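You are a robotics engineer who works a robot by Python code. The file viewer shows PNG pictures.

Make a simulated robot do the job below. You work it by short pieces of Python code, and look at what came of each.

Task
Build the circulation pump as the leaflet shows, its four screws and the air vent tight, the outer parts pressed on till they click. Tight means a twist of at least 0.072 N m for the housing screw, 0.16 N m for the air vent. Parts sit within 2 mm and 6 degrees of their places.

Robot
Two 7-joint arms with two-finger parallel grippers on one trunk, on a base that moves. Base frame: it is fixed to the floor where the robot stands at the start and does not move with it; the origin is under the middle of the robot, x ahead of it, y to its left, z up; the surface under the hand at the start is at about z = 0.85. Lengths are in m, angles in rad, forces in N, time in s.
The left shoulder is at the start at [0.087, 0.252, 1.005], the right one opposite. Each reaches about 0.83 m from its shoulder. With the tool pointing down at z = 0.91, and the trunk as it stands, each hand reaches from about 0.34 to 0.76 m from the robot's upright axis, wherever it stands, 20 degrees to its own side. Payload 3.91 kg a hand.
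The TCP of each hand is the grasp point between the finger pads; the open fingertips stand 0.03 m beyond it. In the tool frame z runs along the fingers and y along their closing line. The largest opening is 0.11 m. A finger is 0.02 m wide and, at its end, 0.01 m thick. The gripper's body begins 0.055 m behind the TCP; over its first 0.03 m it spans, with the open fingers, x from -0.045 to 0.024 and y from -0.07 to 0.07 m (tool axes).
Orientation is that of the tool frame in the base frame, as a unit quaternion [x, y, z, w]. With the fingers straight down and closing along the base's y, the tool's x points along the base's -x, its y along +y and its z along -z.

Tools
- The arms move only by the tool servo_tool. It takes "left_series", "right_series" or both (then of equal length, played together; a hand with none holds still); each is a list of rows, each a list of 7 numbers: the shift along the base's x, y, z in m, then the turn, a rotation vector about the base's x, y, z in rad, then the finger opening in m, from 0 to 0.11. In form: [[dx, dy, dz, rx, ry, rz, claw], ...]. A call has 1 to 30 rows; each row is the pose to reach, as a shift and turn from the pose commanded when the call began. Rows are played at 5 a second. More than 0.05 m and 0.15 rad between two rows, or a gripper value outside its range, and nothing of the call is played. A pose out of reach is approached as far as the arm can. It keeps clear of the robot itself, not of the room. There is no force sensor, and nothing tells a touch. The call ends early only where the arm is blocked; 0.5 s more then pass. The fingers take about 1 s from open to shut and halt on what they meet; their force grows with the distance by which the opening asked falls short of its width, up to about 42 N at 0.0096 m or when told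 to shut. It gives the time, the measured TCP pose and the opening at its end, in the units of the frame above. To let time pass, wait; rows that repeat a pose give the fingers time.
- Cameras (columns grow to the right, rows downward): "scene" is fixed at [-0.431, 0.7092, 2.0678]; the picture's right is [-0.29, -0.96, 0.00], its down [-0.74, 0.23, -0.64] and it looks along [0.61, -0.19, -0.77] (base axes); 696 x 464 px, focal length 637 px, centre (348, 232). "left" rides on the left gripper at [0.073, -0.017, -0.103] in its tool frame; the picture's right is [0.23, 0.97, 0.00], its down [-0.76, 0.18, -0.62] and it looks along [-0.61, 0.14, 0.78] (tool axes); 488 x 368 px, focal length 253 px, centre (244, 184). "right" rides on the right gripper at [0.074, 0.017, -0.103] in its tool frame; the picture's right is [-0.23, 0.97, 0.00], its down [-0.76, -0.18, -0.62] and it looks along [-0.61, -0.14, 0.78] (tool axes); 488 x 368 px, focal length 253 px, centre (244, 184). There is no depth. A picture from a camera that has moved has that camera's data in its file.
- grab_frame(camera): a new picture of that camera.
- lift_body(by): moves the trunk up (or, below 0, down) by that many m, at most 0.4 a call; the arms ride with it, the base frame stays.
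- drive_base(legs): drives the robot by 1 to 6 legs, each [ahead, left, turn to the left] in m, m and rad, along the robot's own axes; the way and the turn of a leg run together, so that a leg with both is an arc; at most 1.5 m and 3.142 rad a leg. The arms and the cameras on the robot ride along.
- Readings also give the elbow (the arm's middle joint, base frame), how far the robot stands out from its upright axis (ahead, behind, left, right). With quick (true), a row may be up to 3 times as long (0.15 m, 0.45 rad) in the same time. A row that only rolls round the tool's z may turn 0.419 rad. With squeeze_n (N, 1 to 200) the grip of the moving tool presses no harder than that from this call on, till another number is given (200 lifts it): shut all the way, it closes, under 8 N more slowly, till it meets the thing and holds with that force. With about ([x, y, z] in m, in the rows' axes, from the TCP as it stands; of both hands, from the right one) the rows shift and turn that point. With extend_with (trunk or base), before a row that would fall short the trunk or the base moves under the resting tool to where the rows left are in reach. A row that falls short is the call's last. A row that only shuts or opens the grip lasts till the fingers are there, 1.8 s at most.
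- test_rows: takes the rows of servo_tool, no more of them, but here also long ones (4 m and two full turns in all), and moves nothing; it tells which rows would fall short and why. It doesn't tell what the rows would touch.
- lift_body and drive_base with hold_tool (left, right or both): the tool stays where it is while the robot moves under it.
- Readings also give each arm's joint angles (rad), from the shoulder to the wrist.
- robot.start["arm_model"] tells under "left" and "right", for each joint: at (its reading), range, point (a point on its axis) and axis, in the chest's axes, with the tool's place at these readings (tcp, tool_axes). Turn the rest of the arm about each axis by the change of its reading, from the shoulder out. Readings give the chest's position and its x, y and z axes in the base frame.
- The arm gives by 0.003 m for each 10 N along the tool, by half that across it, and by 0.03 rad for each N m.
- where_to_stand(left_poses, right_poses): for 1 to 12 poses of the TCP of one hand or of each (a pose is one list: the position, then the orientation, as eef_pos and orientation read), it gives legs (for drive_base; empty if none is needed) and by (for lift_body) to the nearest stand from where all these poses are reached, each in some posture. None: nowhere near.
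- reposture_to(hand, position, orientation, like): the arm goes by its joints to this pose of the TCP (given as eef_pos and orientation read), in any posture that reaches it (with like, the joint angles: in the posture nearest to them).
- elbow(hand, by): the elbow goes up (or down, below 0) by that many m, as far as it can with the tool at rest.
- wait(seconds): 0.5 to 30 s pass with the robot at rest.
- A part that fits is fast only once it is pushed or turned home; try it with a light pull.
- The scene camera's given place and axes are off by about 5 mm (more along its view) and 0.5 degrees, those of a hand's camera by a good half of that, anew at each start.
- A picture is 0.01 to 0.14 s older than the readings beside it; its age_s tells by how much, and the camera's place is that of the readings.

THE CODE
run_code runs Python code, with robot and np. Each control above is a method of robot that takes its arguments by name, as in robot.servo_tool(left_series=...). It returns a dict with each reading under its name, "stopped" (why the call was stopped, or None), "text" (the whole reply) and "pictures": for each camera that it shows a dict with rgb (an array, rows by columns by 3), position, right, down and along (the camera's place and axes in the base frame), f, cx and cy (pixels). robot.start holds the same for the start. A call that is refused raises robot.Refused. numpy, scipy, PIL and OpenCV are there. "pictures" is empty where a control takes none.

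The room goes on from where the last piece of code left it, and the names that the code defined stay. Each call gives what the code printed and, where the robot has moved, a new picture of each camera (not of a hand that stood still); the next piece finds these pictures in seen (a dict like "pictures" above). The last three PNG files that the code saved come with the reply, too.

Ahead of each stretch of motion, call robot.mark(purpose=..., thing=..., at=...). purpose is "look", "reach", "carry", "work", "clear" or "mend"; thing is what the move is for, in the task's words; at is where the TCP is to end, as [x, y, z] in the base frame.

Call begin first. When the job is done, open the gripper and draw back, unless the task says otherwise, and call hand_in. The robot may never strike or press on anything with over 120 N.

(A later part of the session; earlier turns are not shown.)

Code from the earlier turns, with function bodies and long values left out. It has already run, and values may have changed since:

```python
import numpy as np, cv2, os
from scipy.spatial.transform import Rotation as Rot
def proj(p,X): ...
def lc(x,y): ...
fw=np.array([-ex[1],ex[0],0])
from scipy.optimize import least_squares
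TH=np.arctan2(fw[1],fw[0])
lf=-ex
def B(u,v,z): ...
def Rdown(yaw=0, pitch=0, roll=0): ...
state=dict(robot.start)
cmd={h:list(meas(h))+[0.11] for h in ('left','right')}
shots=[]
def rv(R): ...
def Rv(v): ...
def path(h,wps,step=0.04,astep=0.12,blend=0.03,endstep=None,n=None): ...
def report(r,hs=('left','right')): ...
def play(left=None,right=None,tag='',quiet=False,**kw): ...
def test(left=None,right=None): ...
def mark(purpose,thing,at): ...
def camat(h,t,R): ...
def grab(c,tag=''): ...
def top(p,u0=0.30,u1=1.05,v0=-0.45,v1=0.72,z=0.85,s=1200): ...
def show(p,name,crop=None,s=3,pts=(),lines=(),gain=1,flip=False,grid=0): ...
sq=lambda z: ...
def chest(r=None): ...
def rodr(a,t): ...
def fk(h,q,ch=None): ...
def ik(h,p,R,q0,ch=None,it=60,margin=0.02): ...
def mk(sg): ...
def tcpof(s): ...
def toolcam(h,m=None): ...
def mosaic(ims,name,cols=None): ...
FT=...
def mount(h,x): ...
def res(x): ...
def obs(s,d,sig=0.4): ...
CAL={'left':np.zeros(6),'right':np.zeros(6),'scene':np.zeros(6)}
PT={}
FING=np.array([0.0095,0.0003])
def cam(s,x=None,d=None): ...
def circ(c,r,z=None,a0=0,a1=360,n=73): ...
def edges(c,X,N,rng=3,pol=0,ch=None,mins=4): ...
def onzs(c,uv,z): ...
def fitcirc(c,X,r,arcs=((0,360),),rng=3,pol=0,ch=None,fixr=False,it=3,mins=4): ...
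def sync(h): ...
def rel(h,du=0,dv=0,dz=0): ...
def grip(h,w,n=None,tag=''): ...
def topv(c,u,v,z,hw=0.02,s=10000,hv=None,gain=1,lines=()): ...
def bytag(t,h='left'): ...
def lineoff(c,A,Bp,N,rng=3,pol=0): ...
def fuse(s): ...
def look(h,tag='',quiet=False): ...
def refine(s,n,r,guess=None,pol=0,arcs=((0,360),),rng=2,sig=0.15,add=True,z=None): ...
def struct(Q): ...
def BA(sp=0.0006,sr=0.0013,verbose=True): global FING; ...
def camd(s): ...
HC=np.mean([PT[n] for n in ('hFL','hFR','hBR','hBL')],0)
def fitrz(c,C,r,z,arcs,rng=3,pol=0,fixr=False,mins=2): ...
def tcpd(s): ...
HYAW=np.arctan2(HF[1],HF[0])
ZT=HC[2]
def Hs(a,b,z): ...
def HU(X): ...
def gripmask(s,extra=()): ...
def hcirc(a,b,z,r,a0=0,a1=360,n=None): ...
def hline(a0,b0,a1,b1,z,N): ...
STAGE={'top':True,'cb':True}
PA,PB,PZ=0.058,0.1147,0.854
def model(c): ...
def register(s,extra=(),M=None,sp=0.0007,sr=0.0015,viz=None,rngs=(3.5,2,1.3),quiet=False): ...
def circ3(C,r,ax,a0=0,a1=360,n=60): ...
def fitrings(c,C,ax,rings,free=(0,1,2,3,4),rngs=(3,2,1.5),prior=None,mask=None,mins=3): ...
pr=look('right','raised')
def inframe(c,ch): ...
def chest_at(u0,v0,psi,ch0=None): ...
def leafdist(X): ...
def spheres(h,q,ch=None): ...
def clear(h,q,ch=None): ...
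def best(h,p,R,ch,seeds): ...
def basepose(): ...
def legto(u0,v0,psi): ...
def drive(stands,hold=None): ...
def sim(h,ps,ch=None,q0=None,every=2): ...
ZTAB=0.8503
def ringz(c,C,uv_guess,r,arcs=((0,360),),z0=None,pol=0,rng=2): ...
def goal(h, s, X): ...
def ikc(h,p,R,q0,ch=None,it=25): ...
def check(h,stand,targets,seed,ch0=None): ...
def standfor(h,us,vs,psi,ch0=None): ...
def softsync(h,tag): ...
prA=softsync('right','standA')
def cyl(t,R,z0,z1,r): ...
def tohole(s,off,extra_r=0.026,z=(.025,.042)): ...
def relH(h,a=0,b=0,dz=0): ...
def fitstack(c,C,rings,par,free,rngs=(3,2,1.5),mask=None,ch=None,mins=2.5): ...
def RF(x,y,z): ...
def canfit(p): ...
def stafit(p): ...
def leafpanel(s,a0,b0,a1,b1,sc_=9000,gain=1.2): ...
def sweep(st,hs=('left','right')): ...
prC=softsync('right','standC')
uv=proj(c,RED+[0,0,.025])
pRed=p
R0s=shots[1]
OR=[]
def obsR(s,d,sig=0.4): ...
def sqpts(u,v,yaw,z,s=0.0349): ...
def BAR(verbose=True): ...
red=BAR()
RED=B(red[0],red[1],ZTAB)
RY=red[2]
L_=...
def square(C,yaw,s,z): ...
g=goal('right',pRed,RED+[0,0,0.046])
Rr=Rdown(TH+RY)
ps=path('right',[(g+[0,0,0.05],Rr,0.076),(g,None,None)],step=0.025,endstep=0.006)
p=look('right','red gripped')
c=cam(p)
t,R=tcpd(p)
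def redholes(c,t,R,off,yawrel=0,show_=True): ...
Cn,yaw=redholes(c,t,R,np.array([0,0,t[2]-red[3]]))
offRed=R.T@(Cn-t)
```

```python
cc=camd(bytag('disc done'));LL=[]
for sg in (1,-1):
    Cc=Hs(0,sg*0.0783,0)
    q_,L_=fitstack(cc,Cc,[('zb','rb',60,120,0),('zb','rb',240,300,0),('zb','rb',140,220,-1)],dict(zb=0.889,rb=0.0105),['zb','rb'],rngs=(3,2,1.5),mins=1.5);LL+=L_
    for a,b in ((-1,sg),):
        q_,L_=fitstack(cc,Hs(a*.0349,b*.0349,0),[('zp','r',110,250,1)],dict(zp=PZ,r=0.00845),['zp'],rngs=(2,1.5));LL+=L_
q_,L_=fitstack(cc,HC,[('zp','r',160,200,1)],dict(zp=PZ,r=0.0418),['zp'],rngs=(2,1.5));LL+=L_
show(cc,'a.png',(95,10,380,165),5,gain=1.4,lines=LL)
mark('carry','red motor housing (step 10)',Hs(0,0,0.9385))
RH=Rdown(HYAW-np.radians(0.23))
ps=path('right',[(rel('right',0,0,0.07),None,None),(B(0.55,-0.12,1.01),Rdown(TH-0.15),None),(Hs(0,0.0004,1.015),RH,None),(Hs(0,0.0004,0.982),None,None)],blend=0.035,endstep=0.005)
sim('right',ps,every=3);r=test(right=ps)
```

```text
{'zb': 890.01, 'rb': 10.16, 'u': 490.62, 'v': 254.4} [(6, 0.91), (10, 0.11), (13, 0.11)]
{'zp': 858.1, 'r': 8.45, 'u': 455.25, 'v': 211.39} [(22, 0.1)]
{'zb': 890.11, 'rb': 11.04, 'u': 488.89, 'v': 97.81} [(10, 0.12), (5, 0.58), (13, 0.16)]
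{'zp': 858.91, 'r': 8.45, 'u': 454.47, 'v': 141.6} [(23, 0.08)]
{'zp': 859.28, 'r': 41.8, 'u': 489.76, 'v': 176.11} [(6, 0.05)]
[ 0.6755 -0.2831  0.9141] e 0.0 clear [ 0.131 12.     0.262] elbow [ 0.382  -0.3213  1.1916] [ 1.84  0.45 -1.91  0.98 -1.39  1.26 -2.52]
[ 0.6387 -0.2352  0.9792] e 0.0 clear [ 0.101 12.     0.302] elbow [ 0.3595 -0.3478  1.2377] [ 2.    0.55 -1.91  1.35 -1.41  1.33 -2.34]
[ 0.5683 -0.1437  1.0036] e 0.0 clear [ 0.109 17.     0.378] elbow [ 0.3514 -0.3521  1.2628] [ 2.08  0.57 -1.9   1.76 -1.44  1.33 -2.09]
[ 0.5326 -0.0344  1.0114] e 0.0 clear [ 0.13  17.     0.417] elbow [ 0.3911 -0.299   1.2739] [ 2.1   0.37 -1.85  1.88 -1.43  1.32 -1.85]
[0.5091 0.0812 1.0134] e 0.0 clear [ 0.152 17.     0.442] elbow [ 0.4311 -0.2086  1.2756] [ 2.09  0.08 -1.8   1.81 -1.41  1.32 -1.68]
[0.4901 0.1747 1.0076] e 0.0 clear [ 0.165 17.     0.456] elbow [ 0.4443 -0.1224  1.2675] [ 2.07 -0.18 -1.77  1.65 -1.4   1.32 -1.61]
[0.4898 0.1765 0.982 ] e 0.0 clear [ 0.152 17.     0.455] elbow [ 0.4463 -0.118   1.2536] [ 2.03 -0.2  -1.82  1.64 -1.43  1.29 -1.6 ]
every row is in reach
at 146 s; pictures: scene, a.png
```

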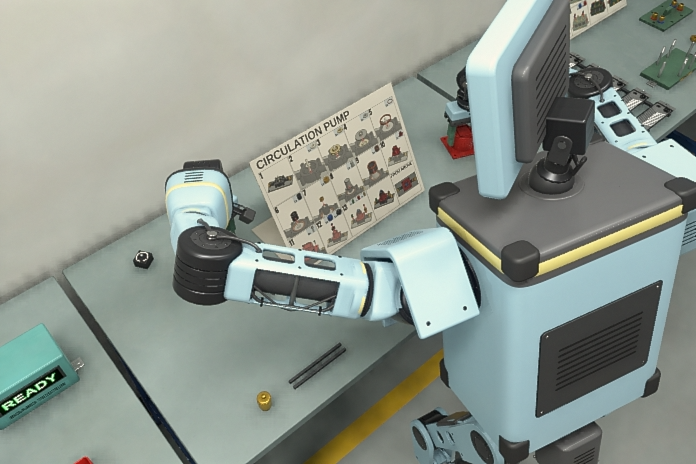

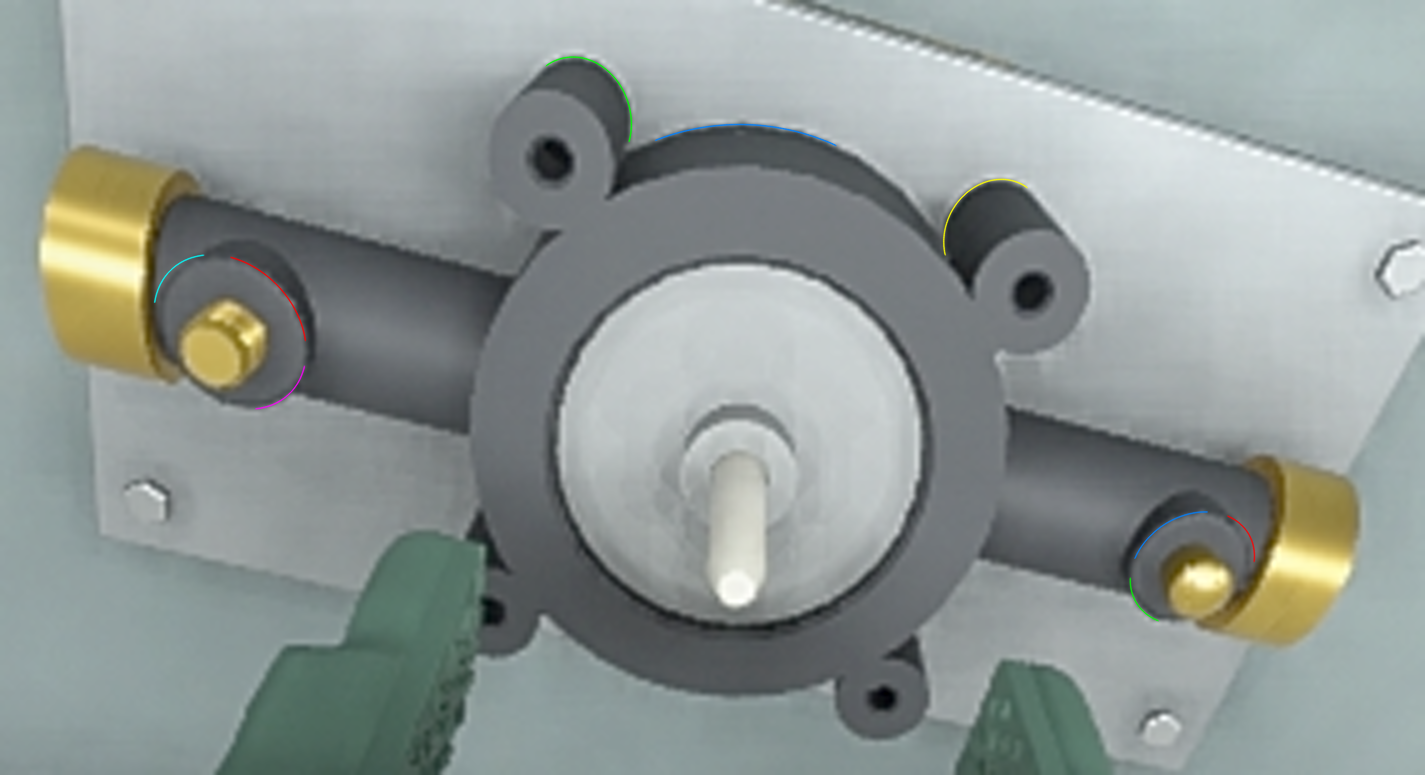

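```python
def extra(c):
    M=[]
    for a,b in ((-1,1),(-1,-1)):
        d=Hs(a*.0349,b*.0349,0)-c['position'];az=np.degrees(np.arctan2(d@lf,d@fw))
        M.append((*hcirc(a*.0349,b*.0349,0.8585,.00845,az+115,az+245,12),1))
    for b,r in ((1,.0102),(-1,.011)):
        if STAGE.get('nip%d'%b,True):
            d=Hs(0,b*.0783,0)-c['position'];az=np.degrees(np.arctan2(d@lf,d@fw))
            M.append((*hcirc(0,b*.0783,0.890,r,az+120,az+240,12),-1))
    return M
STAGE['extra']=extra
r=play(right=ps)
def redfit(p,viz=None):
    t,R=p['_t'],p['_R']
    ex_=[np.concatenate([square(t+R@offRed,np.arctan2(-R[1,0],-R[0,0])-TH,.0445,t[2]-offRed[2]-dz) for dz in (0,.004)]),cyl(t,R,-.012,.042,.031)]
    t,R=register(p,extra=ex_,viz=viz);c=camd(p);Cn,yaw=redholes(c,t,R,offRed)
    print('flange top H',np.round(HU(Cn)*1e3,2),'yaw err deg',round(np.degrees(yaw-HYAW),2),'cmd',np.round(HU(cmd['right'][0])*1e3,2));return t,R,Cn,yaw
p=look('right','red over');t,R,Cn,yaw=redfit(p,'a.png')
```

```text
right t 150.2 uvz [0.492  0.1758 0.9803] err mm [ 2.28 -0.75 -1.7 ] rot err [ 0.0004 -0.002   0.0034] w 0.0598 q [2.023, -0.197, -1.812, 1.637, -1.447, 1.299, -1.604]
right red over TCP [0.4915 0.1754 0.9803] err mm [ 1.7  -1.11 -1.73] rot mrad [-1.  -1.   2.1] w 0.0598
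reg red over d [-0.12 -0.7  -0.13] [-0.7  -0.55  1.29] sd [0.15 0.16 0.14] inl 185 / 198 med 0.15 TCP H [  1.6   -1.4  980.14] tilt [ -1.7  -1.6 -11.8]
half spacing 34.91 r 2.79 tool [-0.0001 -0.0004  0.0417] yaw rel tool deg 0.22
flange top H [  1.77  -1.86 938.46] yaw err deg 0.18 cmd [  0.    0.4 982. ]
at 150 s; pictures: scene, right, a.png
```

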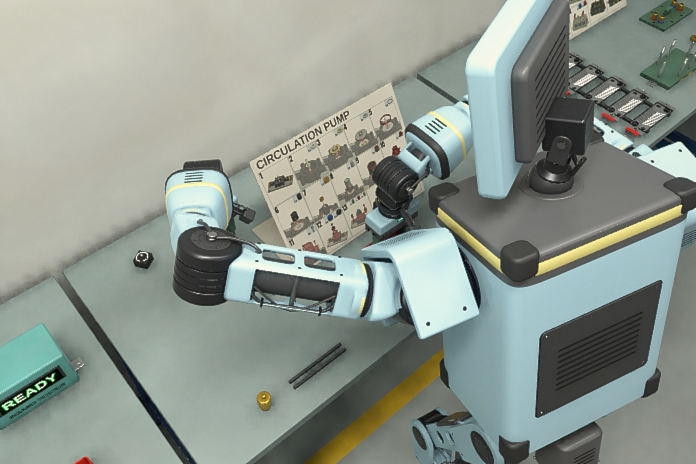

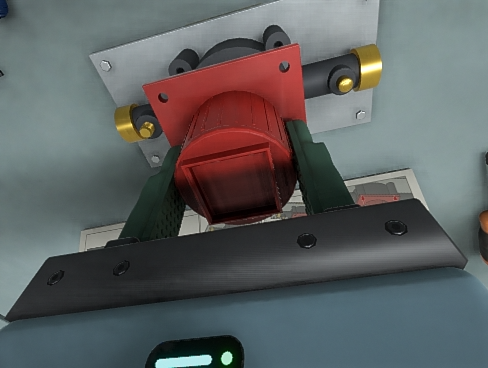

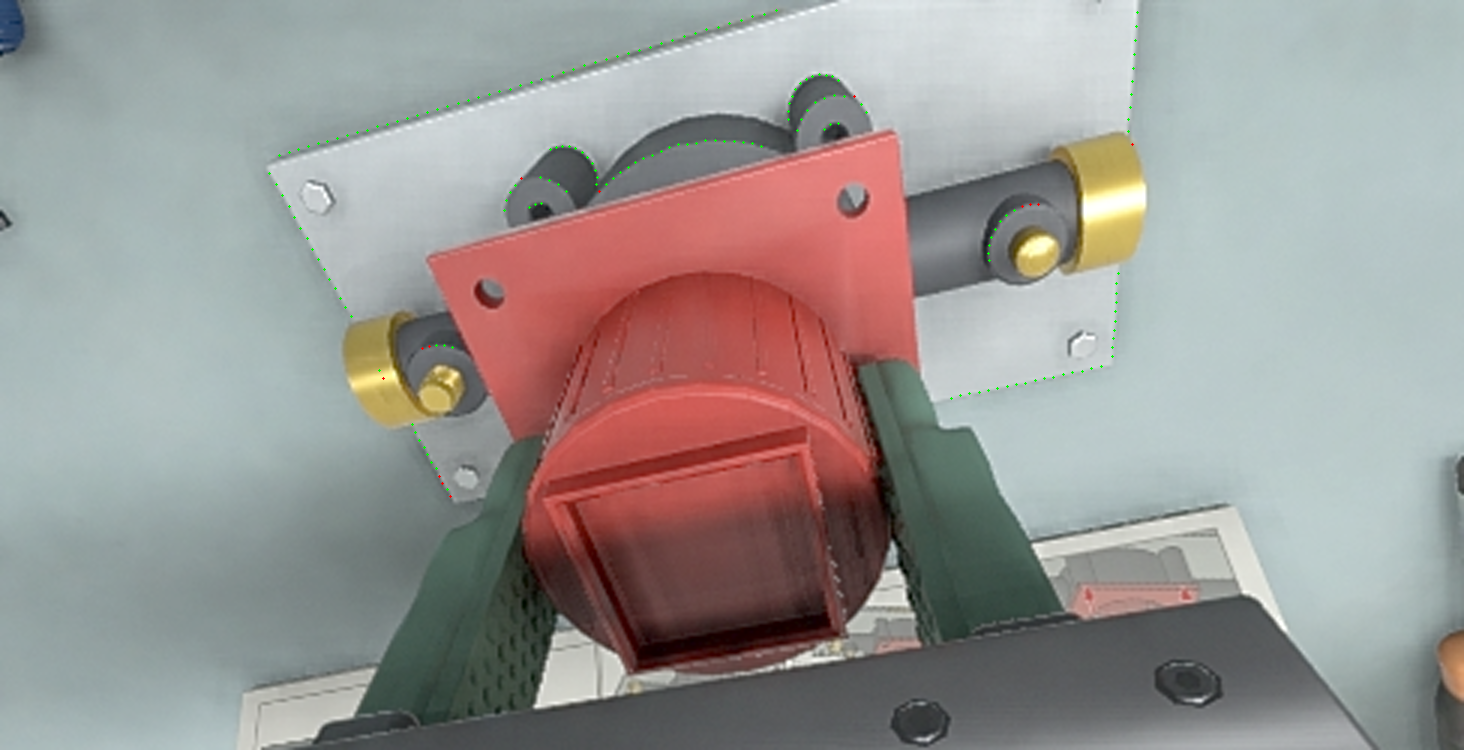

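```python
Rc=Rv([0,0,-0.002])@cmd['right'][1]
r=play(right=path('right',[(relH('right',-0.0014,0.0018,-0.002),Rc,None),(relH('right',-0.0014,0.0018,-0.013),None,None)],step=0.004,endstep=0.004,blend=0.0007),quiet=True)
p=look('right','red on');t,R,Cn,yaw=redfit(p)
if Cn[2]<0.9275:
    e=HU(Cn)
    r=play(right=path('right',[(relH('right',-e[0]*0.7,-e[1]*0.7,0.8997-Cn[2]),None,None)],step=0.01,endstep=0.003),quiet=True)
    p=look('right','red low');t,R,Cn,yaw=redfit(p,'a.png')
```

```text
right red on TCP [0.4896 0.1785 0.9683] err mm [ 1.23  0.14 -0.75] rot mrad [-3.7 -1.7  4.6] w 0.0598
reg red on d [ 0.18 -0.42  0.01] [-0.41 -0.53  1.02] sd [0.15 0.17 0.14] inl 152 / 179 med 0.16 TCP H [  0.01   1.93 968.26] tilt [ -4.1  -2.3 -11.5]
half spacing 34.92 r 2.86 tool [-0.0001 -0.0004  0.0416] yaw rel tool deg 0.29
flange top H [  0.17   1.4  926.62] yaw err deg 0.26 cmd [ -1.4   2.2 969. ]
right red low TCP [0.4897 0.1774 0.9413] err mm [ 1.48  0.08 -0.79] rot mrad [-0.8 -2.2  3.9] w 0.0598
reg red low d [-0.78 -0.23  0.18] [-0.42  0.7   0.71] sd [0.14 0.15 0.11] inl 138 / 163 med 0.14 TCP H [ -0.81   1.08 941.47] tilt [ -1.2  -1.5 -12.5]
half spacing 34.9 r 2.79 tool [-0.0001 -0.0004  0.0417] yaw rel tool deg 0.24
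flange top H [ -0.65   0.64 899.76] yaw err deg 0.16 cmd [ -1.52   1.22 942.08]
at 153 s; pictures: scene, right, a.png
```

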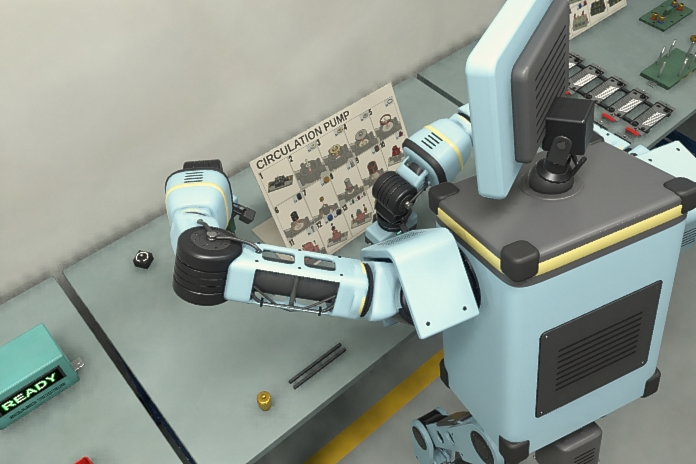

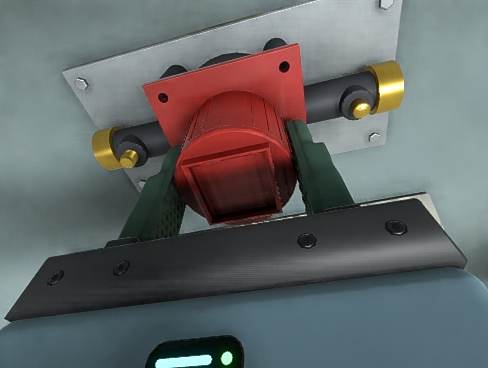

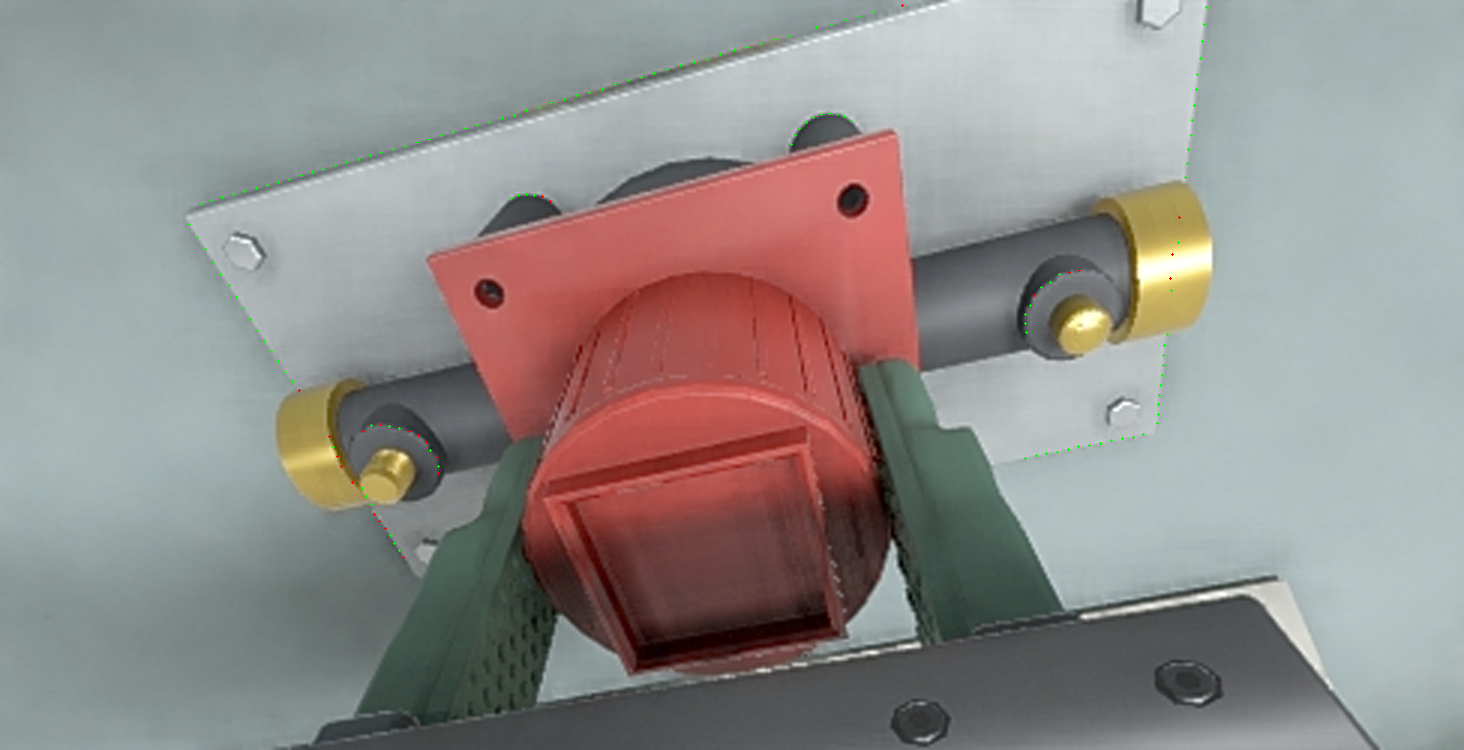

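```python
Rc=Rv([0,0,-0.002])@cmd['right'][1]
r=play(right=[(relH('right',0.0004,-0.0005,-0.001),Rc,0),(relH('right',0.0005,-0.0006,-0.0024),Rc,0),(relH('right',0.0005,-0.0006,-0.0036),Rc,0)],quiet=True)
p=look('right','red seated');t,R,Cn,yaw=redfit(p);c=camd(p)
def holeview(c,zs=0.8967):
    ims=[]
    for b in (-1,1):
        X=Hs(-.0349,b*.0349,ZT);uv=proj(c,X);ims.append(show(c,None,(uv[0]-10,uv[1]-9,uv[0]+10,uv[1]+11),28,gain=2,lines=[circ(X,.0022),circ(X,.0028,zs)]))
    return ims
mosaic(holeview(c),'a.png')
```

```text
right red seated TCP [0.4893 0.1762 0.9405] err mm [ 0.54 -0.51  2.01] rot mrad [ 2.  -1.3  6.6] w 0.0598
reg red seated d [0.02 0.09 0.23] [-0.05  0.25  0.13] sd [0.13 0.15 0.11] inl 133 / 162 med 0.14 TCP H [ -0.46   0.21 940.72] tilt [  2.   -1.  -12.3]
half spacing 34.91 r 2.81 tool [-0.0001 -0.0004  0.0417] yaw rel tool deg 0.22
flange top H [ -0.31  -0.08 899.03] yaw err deg 0.15 cmd [ -1.02   0.62 938.48]
at 154 s; pictures: scene, a.png
```

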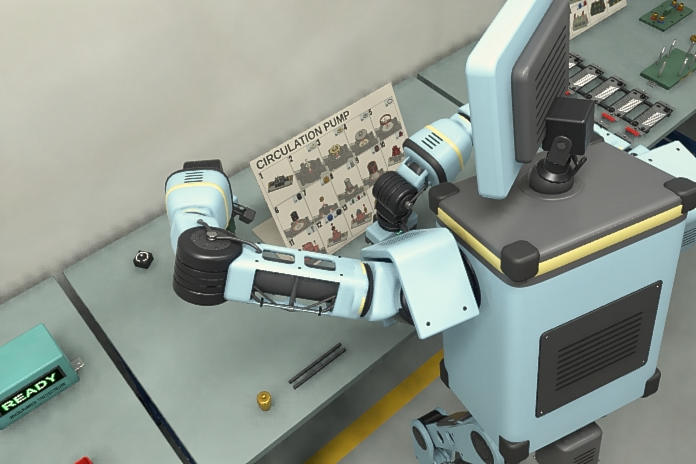

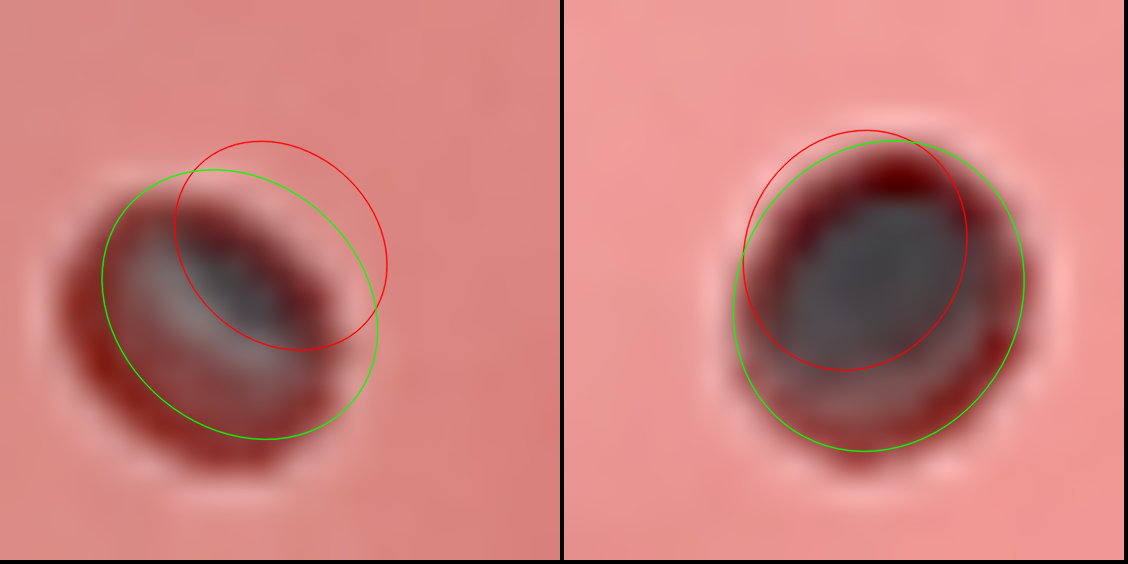

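```python
mark('work','red motor housing (step 10)',Hs(0,0,0.9385))
r=play(right=path('right',[(relH('right',0.0002,0,-0.005),None,None)],n=3),quiet=True)
p=look('right','red pressed');t,R,Cn,yaw=redfit(p);c=camd(p)
mosaic(holeview(c,Cn[2]),'a.png')
cg=camd(bytag('red gripped','right'));tg,Rg=tcpd(bytag('red gripped','right'))
Cg,yg=redholes(cg,tg,Rg,offRed)
ims=[]
for sy in (-1,1):
    X=Cg+Rg@[.0349,.0349*sy,0];uv=proj(cg,X);ims.append(show(cg,None,(uv[0]-10,uv[1]-9,uv[0]+10,uv[1]+11),28,gain=2,lines=[circ(X,.0028),circ(X,.0028,X[2]-.004)]))
mosaic(ims,'b.png')
```

```text
right red pressed TCP [0.4893 0.1762 0.9403] err mm [ 0.34 -0.53  6.8 ] rot mrad [ 0.2 -1.4  6.5] w 0.0598
reg red pressed d [-0.03 -0.01  0.19] [-0.25  0.41 -0.03] sd [0.13 0.15 0.12] inl 134 / 162 med 0.14 TCP H [ -0.5    0.08 940.47] tilt [ -0.   -1.  -12.7]
half spacing 34.93 r 2.81 tool [-0.0001 -0.0003  0.0416] yaw rel tool deg 0.18
flange top H [ -0.31  -0.24 898.88] yaw err deg 0.09 cmd [ -0.82   0.62 933.48]
half spacing 34.9 r 2.83 tool [-0.0001 -0.0004  0.0417] yaw rel tool deg 0.23
at 155 s; pictures: scene, a.png, b.png
```

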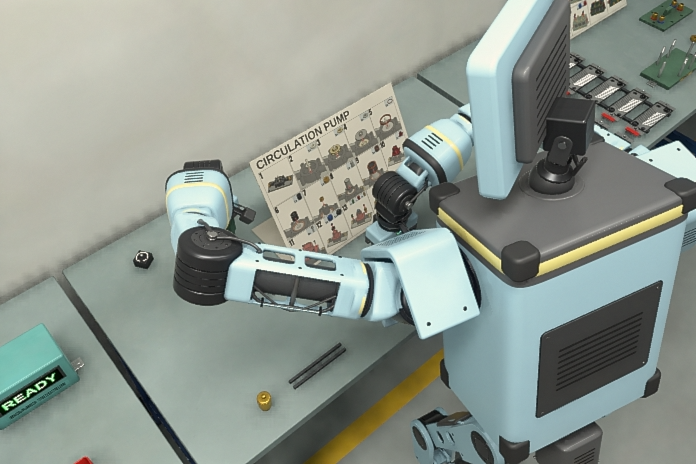

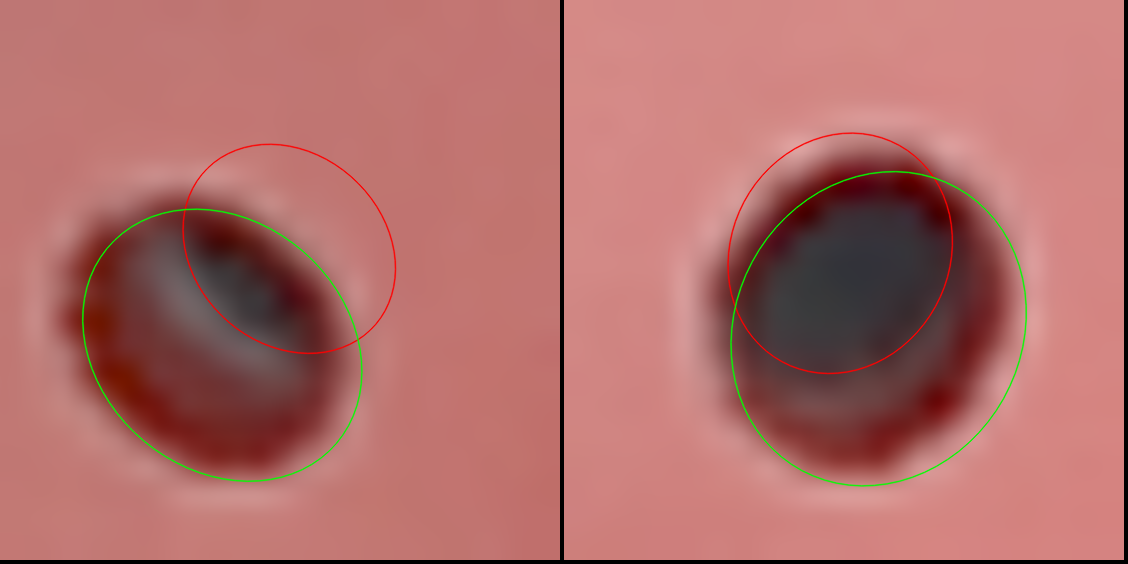

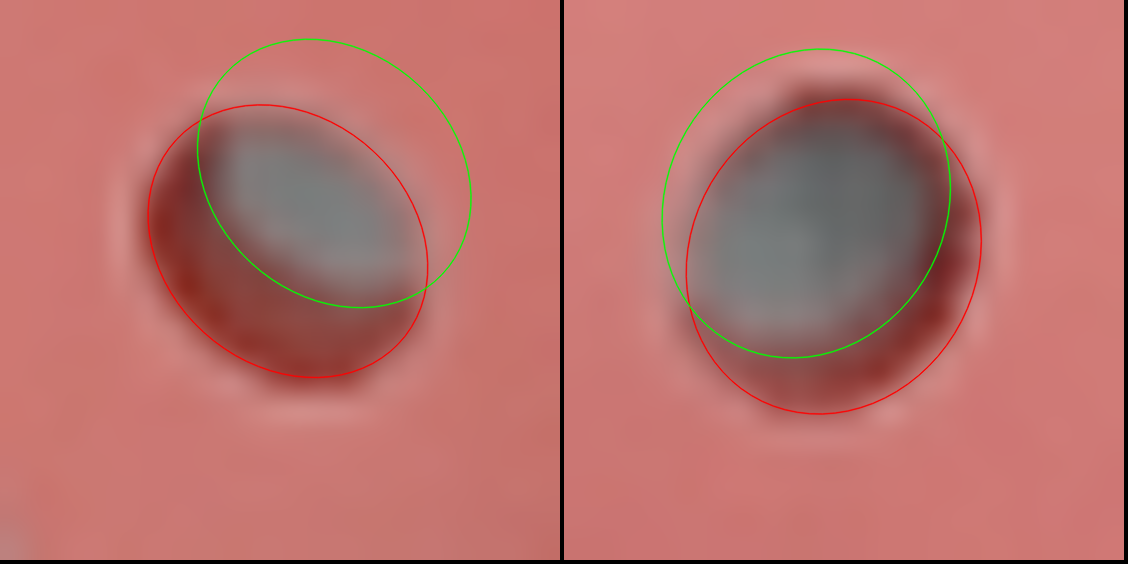

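```python
import inspect
sc=grab('scene','pre screws');l=grab('left','pre screws');r_=grab('right','pre screws')
show(sc,'a.png',None,2);show(l,'b.png',None,2.5);show(r_,'c.png',None,2.5)
```

```text
at 155 s; pictures: a.png, b.png, c.png
```

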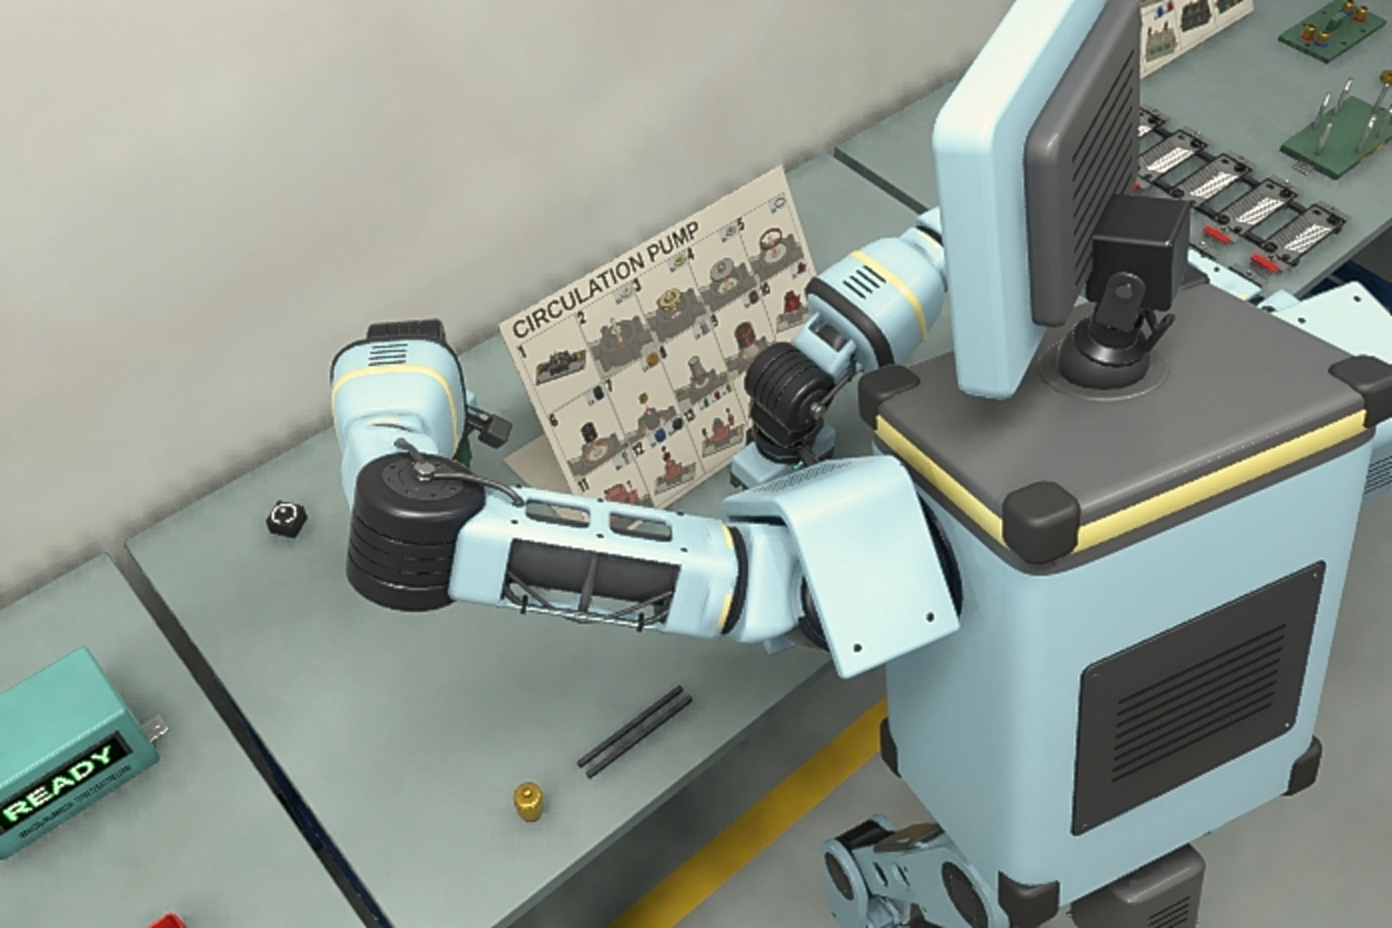

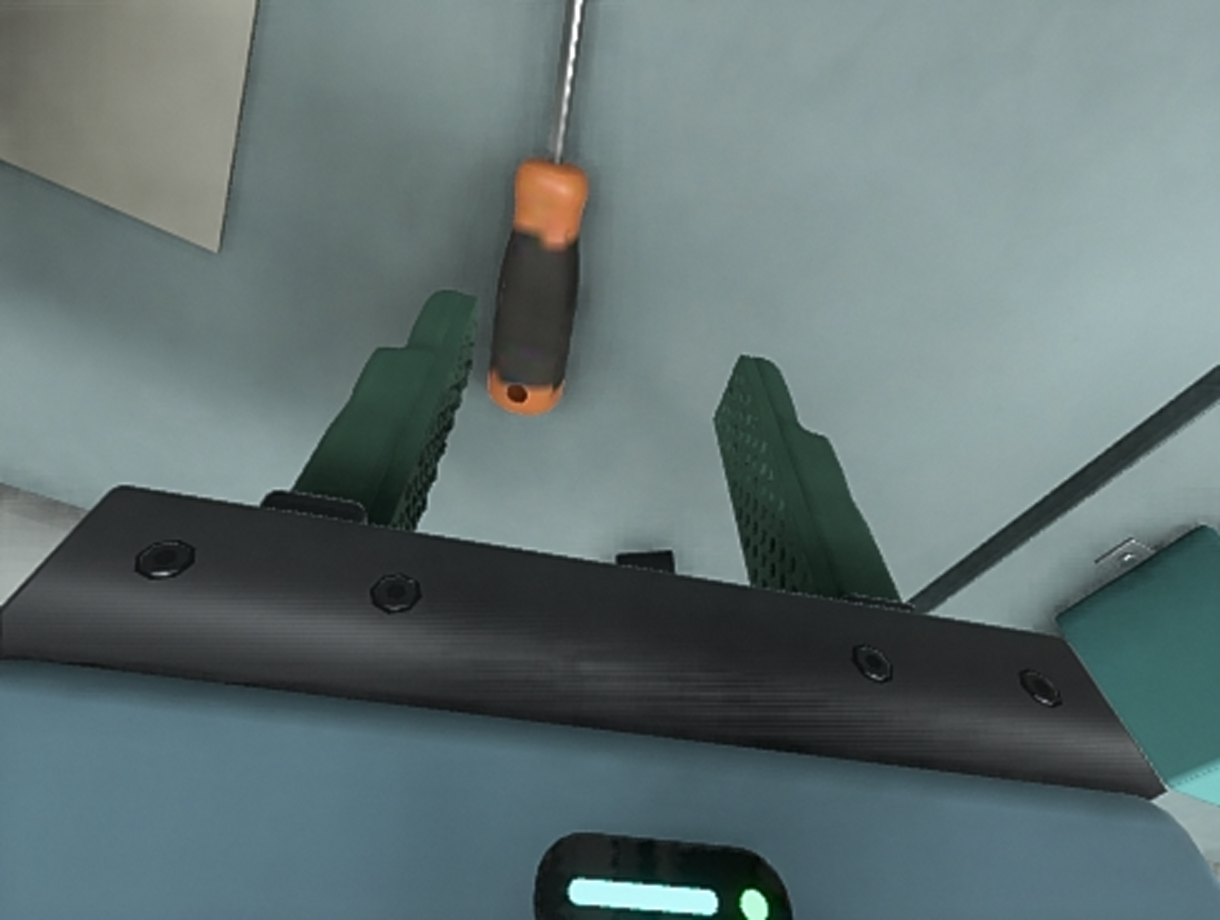

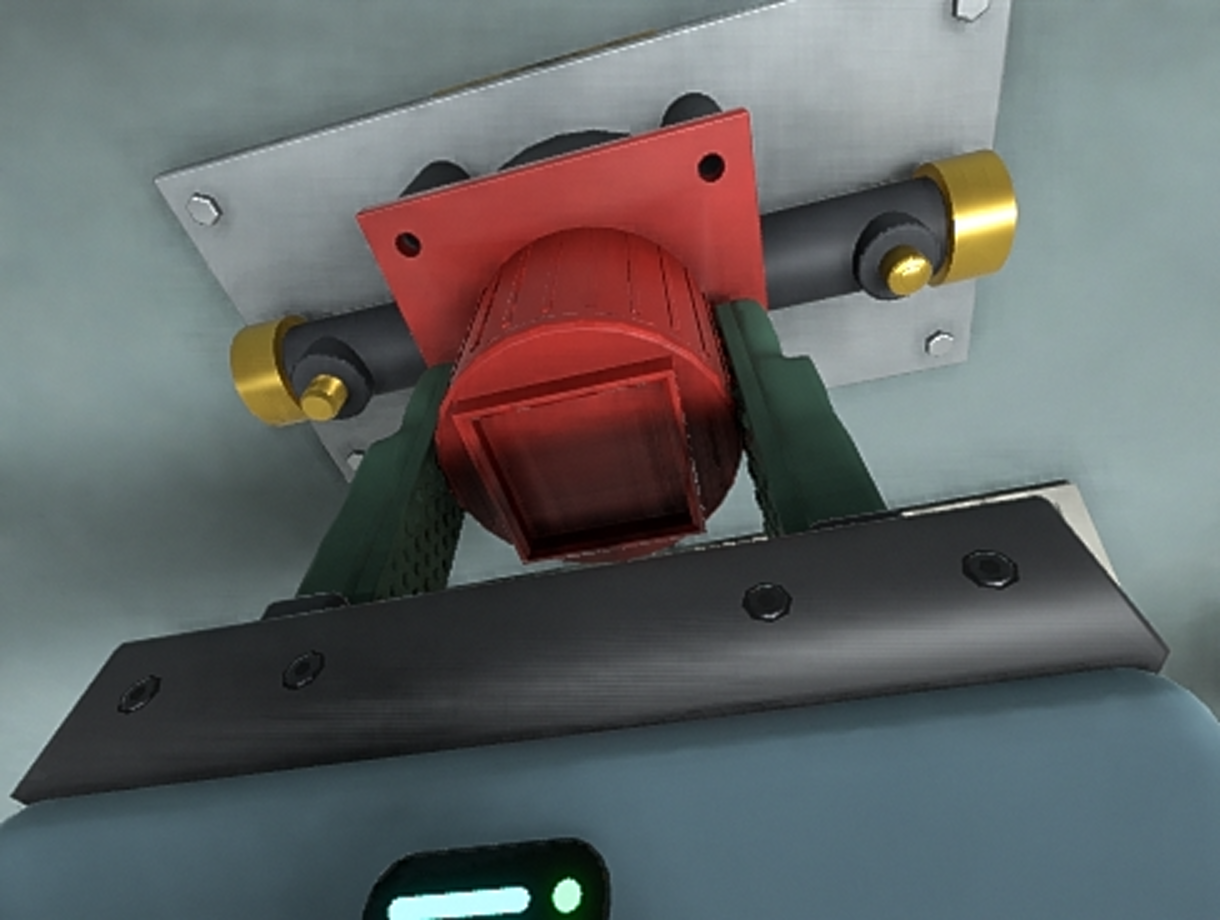

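```python
qR=np.array(state['right_joint angles'])
def yawR(d): return Rdown(HYAW+np.radians(d))
for nm,X in [('s1',B(0.414,-0.044,0.89)),('s4',B(0.414,-0.153,0.89)),('FR',Hs(-.0349,-.0349,.935)),('FL',Hs(-.0349,.0349,.935)),('BL',Hs(.0349,.0349,.935)),('BR',Hs(.0349,-.0349,.935))]:
    q=qR.copy();out=[]
    q,e=ik('right',X,yawR(0),q)
    print(nm,'yaw0',np.round(q,2),round(e,4),np.round(clear('right',q),3))
    for y in (45,-45,-90,-135,-180,-225):
        q2=q.copy();q2[6]=np.clip(q[6]-np.radians(y),-3,3);q2,e=ik('right',X,yawR(y),q2);out.append((y,round(q2[6],2),round(e,3),round(clear('right',q2)[0],3)))
    print('   ',out)
print(HYAW,TH,ZT,PA,PB,PZ)
print([ (s['tag'],s['cam']) for s in shots][-60:])
```

```text
s1 yaw0 [ 2.01  0.39 -2.18  2.23 -1.83  1.06 -1.54] 0.0 [ 0.187 17.     0.523]
    [(45, np.float64(-2.32), np.float64(0.0), np.float64(0.174)), (-45, np.float64(-0.75), np.float64(0.0), np.float64(0.174)), (-90, np.float64(0.03), np.float64(0.0), np.float64(0.17)), (-135, np.float64(0.82), np.float64(0.0), np.float64(0.17)), (-180, np.float64(1.61), np.float64(0.0), np.float64(0.162)), (-225, np.float64(2.39), np.float64(0.0), np.float64(0.186))]
s4 yaw0 [ 2.08  0.73 -2.29  2.26 -1.84  1.03 -1.86] 0.0001 [ 0.197 12.     0.534]
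    [(45, np.float64(-2.65), np.float64(0.0), np.float64(0.193)), (-45, np.float64(-1.08), np.float64(0.0), np.float64(0.179)), (-90, np.float64(-0.29), np.float64(0.0), np.float64(0.185)), (-135, np.float64(0.5), np.float64(0.0), np.float64(0.172)), (-180, np.float64(1.28), np.float64(0.0), np.float64(0.181)), (-225, np.float64(2.07), np.float64(0.0), np.float64(0.188))]
FR yaw0 [ 1.99 -0.12 -1.92  1.83 -1.55  1.19 -1.48] 0.0 [ 0.16  17.     0.474]
    [(45, np.float64(-2.27), np.float64(0.0), np.float64(0.16)), (-45, np.float64(-0.69), np.float64(0.0), np.float64(0.16)), (-90, np.float64(0.09), np.float64(0.0), np.float64(0.158)), (-135, np.float64(0.88), np.float64(0.0), np.float64(0.157)), (-180, np.float64(1.66), np.float64(0.0), np.float64(0.15)), (-225, np.float64(2.45), np.float64(0.0), np.float64(0.16))]
FL yaw0 [ 1.96 -0.32 -1.89  1.62 -1.51  1.23 -1.49] 0.0 [ 0.16  17.     0.476]
    [(45, np.float64(-2.27), np.float64(0.0), np.float64(0.16)), (-45, np.float64(-0.7), np.float64(0.0), np.float64(0.16)), (-90, np.float64(0.08), np.float64(0.0), np.float64(0.157)), (-135, np.float64(0.87), np.float64(0.0), np.float64(0.157)), (-180, np.float64(1.65), np.float64(0.0), np.float64(0.149)), (-225, np.float64(2.44), np.float64(0.0), np.float64(0.16))]
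BL yaw0 [ 1.92 -0.34 -1.88  1.36 -1.46  1.26 -1.73] 0.0 [ 0.098 17.     0.427]
    [(45, np.float64(-2.52), np.float64(0.0), np.float64(0.098)), (-45, np.float64(-0.94), np.float64(0.0), np.float64(0.098)), (-90, np.float64(-0.16), np.float64(0.0), np.float64(0.097)), (-135, np.float64(0.63), np.float64(0.0), np.float64(0.097)), (-180, np.float64(1.41), np.float64(0.0), np.float64(0.089)), (-225, np.float64(2.2), np.float64(0.0), np.float64(0.098))]
BR yaw0 [ 1.95 -0.14 -1.91  1.58 -1.49  1.23 -1.72] 0.0 [ 0.099 17.     0.427]
    [(45, np.float64(-2.51), np.float64(0.0), np.float64(0.099)), (-45, np.float64(-0.93), np.float64(0.0), np.float64(0.099)), (-90, np.float64(-0.15), np.float64(0.0), np.float64(0.097)), (-135, np.float64(0.64), np.float64(0.0), np.float64(0.097)), (-180, np.float64(1.42), np.float64(0.0), np.float64(0.09)), (-225, np.float64(2.21), np.float64(0.0), np.float64(0.099))]
0.4075443835844836 0.41863684077856245 0.8931193532850803 0.058 0.1147 0.854
[('imp tip', 'left'), ('imp on', 'left'), ('imp seated', 'left'), ('imp done', 'left'), ('disc pre', 'left'), ('disc gripped', 'left'), ('disc over', 'left'), ('disc on', 'left'), ('disc seated', 'left'), ('disc done', 'left'), ('oring pre', 'left'), ('oring gripped', 'left'), ('oring over', 'left'), ('oring low', 'left'), ('oring done', 'left'), ('rotor pre', 'left'), ('rotor gripped', 'left'), ('rotor over', 'left'), ('rotor on', 'left'), ('rotor seated', 'left'), ('bush pre', 'left'), ('bush gripped', 'left'), ('bush over', 'left'), ('bush seated', 'left'), ('bush done', 'left'), ('standB', 'left'), ('standB', 'right'), ('can pre', 'left'), ('can gripped', 'left'), ('can over', 'left'), ('blocked', 'left'), ('blocked', 'right'), ('can over', 'left'), ('can on', 'left'), ('can low', 'left'), ('can seated',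 'left'), ('can eased', 'left'), ('can seated2', 'left'), ('can done', 'left'), ('stator pre', 'left'), ('stator gripped', 'left'), ('stator over', 'left'), ('stator on', 'left'), ('stator seated', 'left'), ('stator centred', 'left'), ('stator centred2', 'left'), ('stator done', 'left'), ('standC', 'left'), ('standC', 'right'), ('driver far', 'left'), ('red pre', 'right'), ('red gripped', 'right'), ('red over', 'right'), ('red on', 'right'), ('red low', 'right'), ('red seated', 'right'), ('red pressed', 'right'), ('pre screws', 'scene'), ('pre screws', 'left'), ('pre screws', 'right')]
at 155 s; pictures: none, as the robot has not moved
```

```python
STAGE['top']=False
X=Hs(-.0008,.0006,0.995);mark('clear','motor housing',X)
p=cmd['right'][0].copy();p[2]=0.9400
play(right=[(p*[1,1,0]+[0,0,.937],cmd['right'][1],0.0),(p,cmd['right'][1],0.0),(p,cmd['right'][1],0.074)],quiet=True)
play(right=path('right',[(X,None,None)],step=0.03))
s=look('right','red done');t,R=register(s,extra=[np.concatenate([square(Hs(0,0,.899),HYAW-TH,.0445,z) for z in (.893,.899)]),cyl(Hs(0,0,.9),np.eye(3),0,.052,.031)],viz='a.png')
c=camd(s)
for a,b in ((-1,-1),(-1,1)):
    X_,r0,e,E=fitcirc(c,Hs(a*.0349,b*.0349,.8989),0.0028,((0,360),),3,1,(1,0,0));print(np.round(HU(X_)*1e3,2),r0,e)
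```

```text
right t 156.8 uvz [0.4905 0.1777 0.9942] err mm [ 1.51  0.94 -0.8 ] rot err [ 0.0008 -0.0039 -0.0028] w 0.0737 q [2.049, -0.195, -1.789, 1.644, -1.424, 1.311, -1.593]
right red done TCP [0.4901 0.1776 0.9947] err mm [ 1.17  0.9  -0.27] rot mrad [ 0.1 -3.9 -3.7] w 0.0737
reg red done d [-0.16 -0.81 -0.02] [-0.79  0.3   1.06] sd [0.21 0.25 0.18] inl 120 / 139 med 0.15 TCP H [  0.21   0.7  994.72] tilt [ -0.7  -3.6 -21.7]
[-34.97 -35.25 898.9 ] 0.002751583037400413 0.04813486328277927
[-34.74  34.65 898.9 ] 0.0027360259959717374 0.048006132882771155
at 157 s; pictures: scene, right, a.png
```

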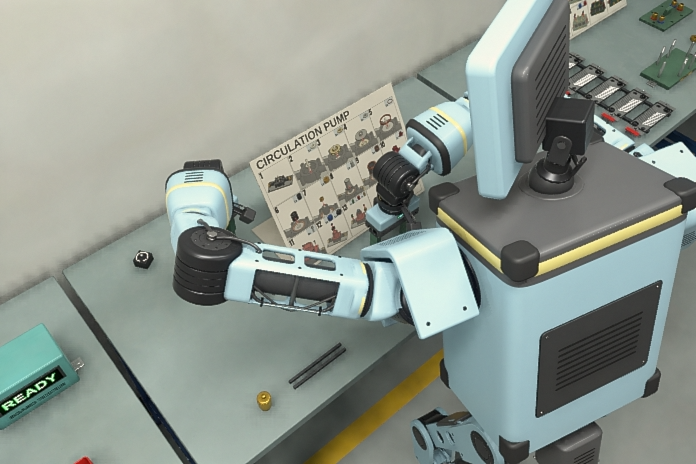

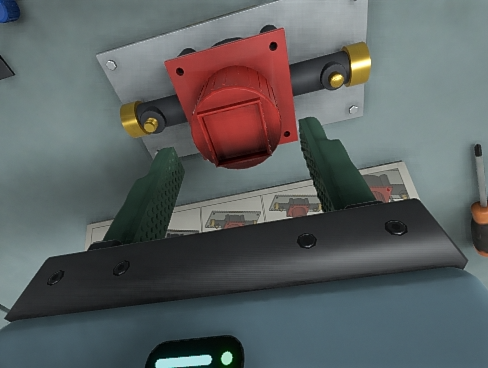

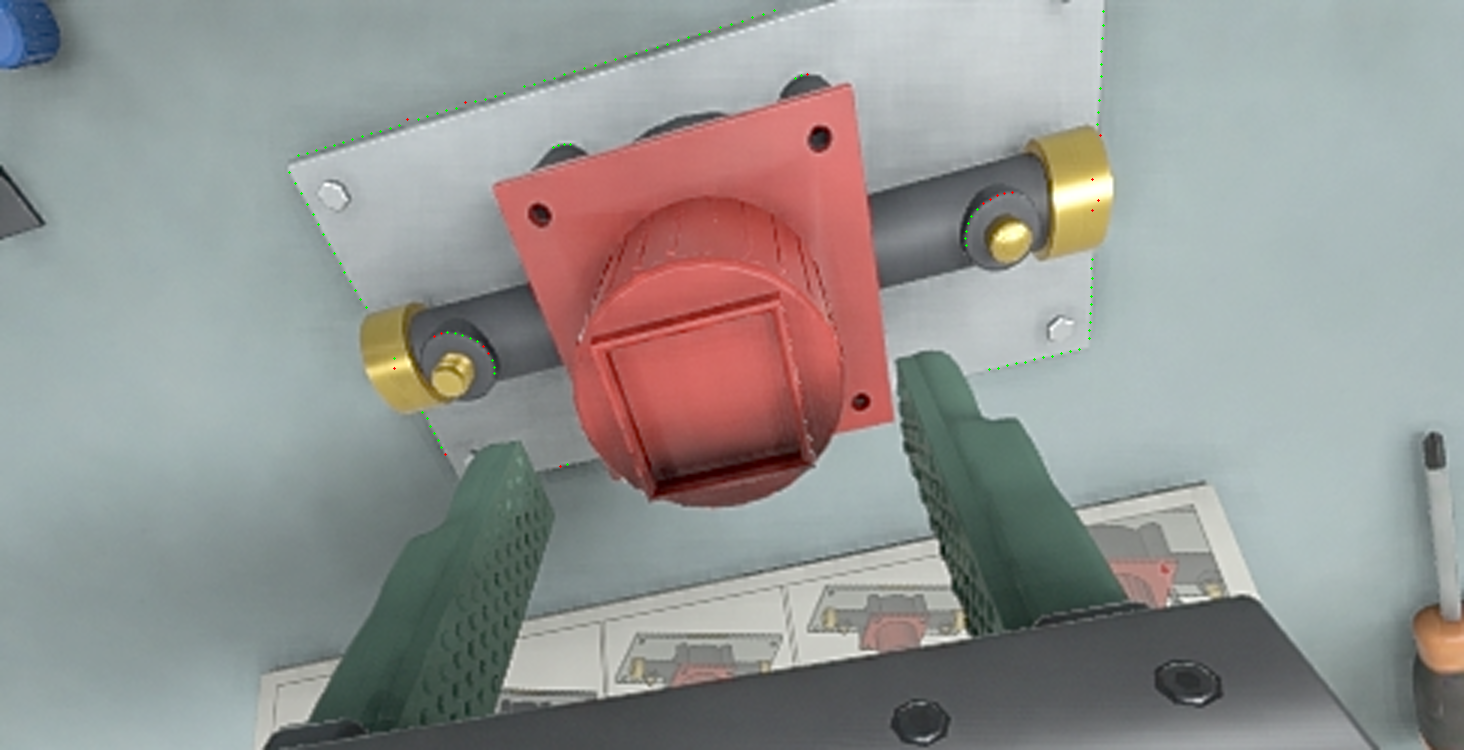

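```python
X=B(0.414,-0.044,0.925);mark('reach','housing screw',B(0.414,-0.044,0.888))
ps=path('right',[(B(0.465,0.10,0.997),yawR(10),0.06),(B(0.414,-0.044,0.955),yawR(45),0.026),(X,None,None)])
play(right=ps)
s=look('right','s1 far');c=cam(s)
show(c,'a.png',None,2.5,pts=[B(0.414,v,0.862) for v in (-.044,-.080,-.117,-.153)])
```

```text
right t 159.4 uvz [ 0.4149 -0.0437  0.9224] err mm [ 0.85  0.28 -2.6 ] rot err [-0.0006  0.0044 -0.0064] w 0.0269 q [2.004, 0.456, -2.058, 2.267, -1.765, 1.168, -2.367]
right s1 far TCP [ 0.4148 -0.0452  0.922 ] err mm [ 0.78 -1.18 -2.96] rot mrad [ 1.   3.2 -4.6] w 0.0269
at 159 s; pictures: scene, right, a.png
```

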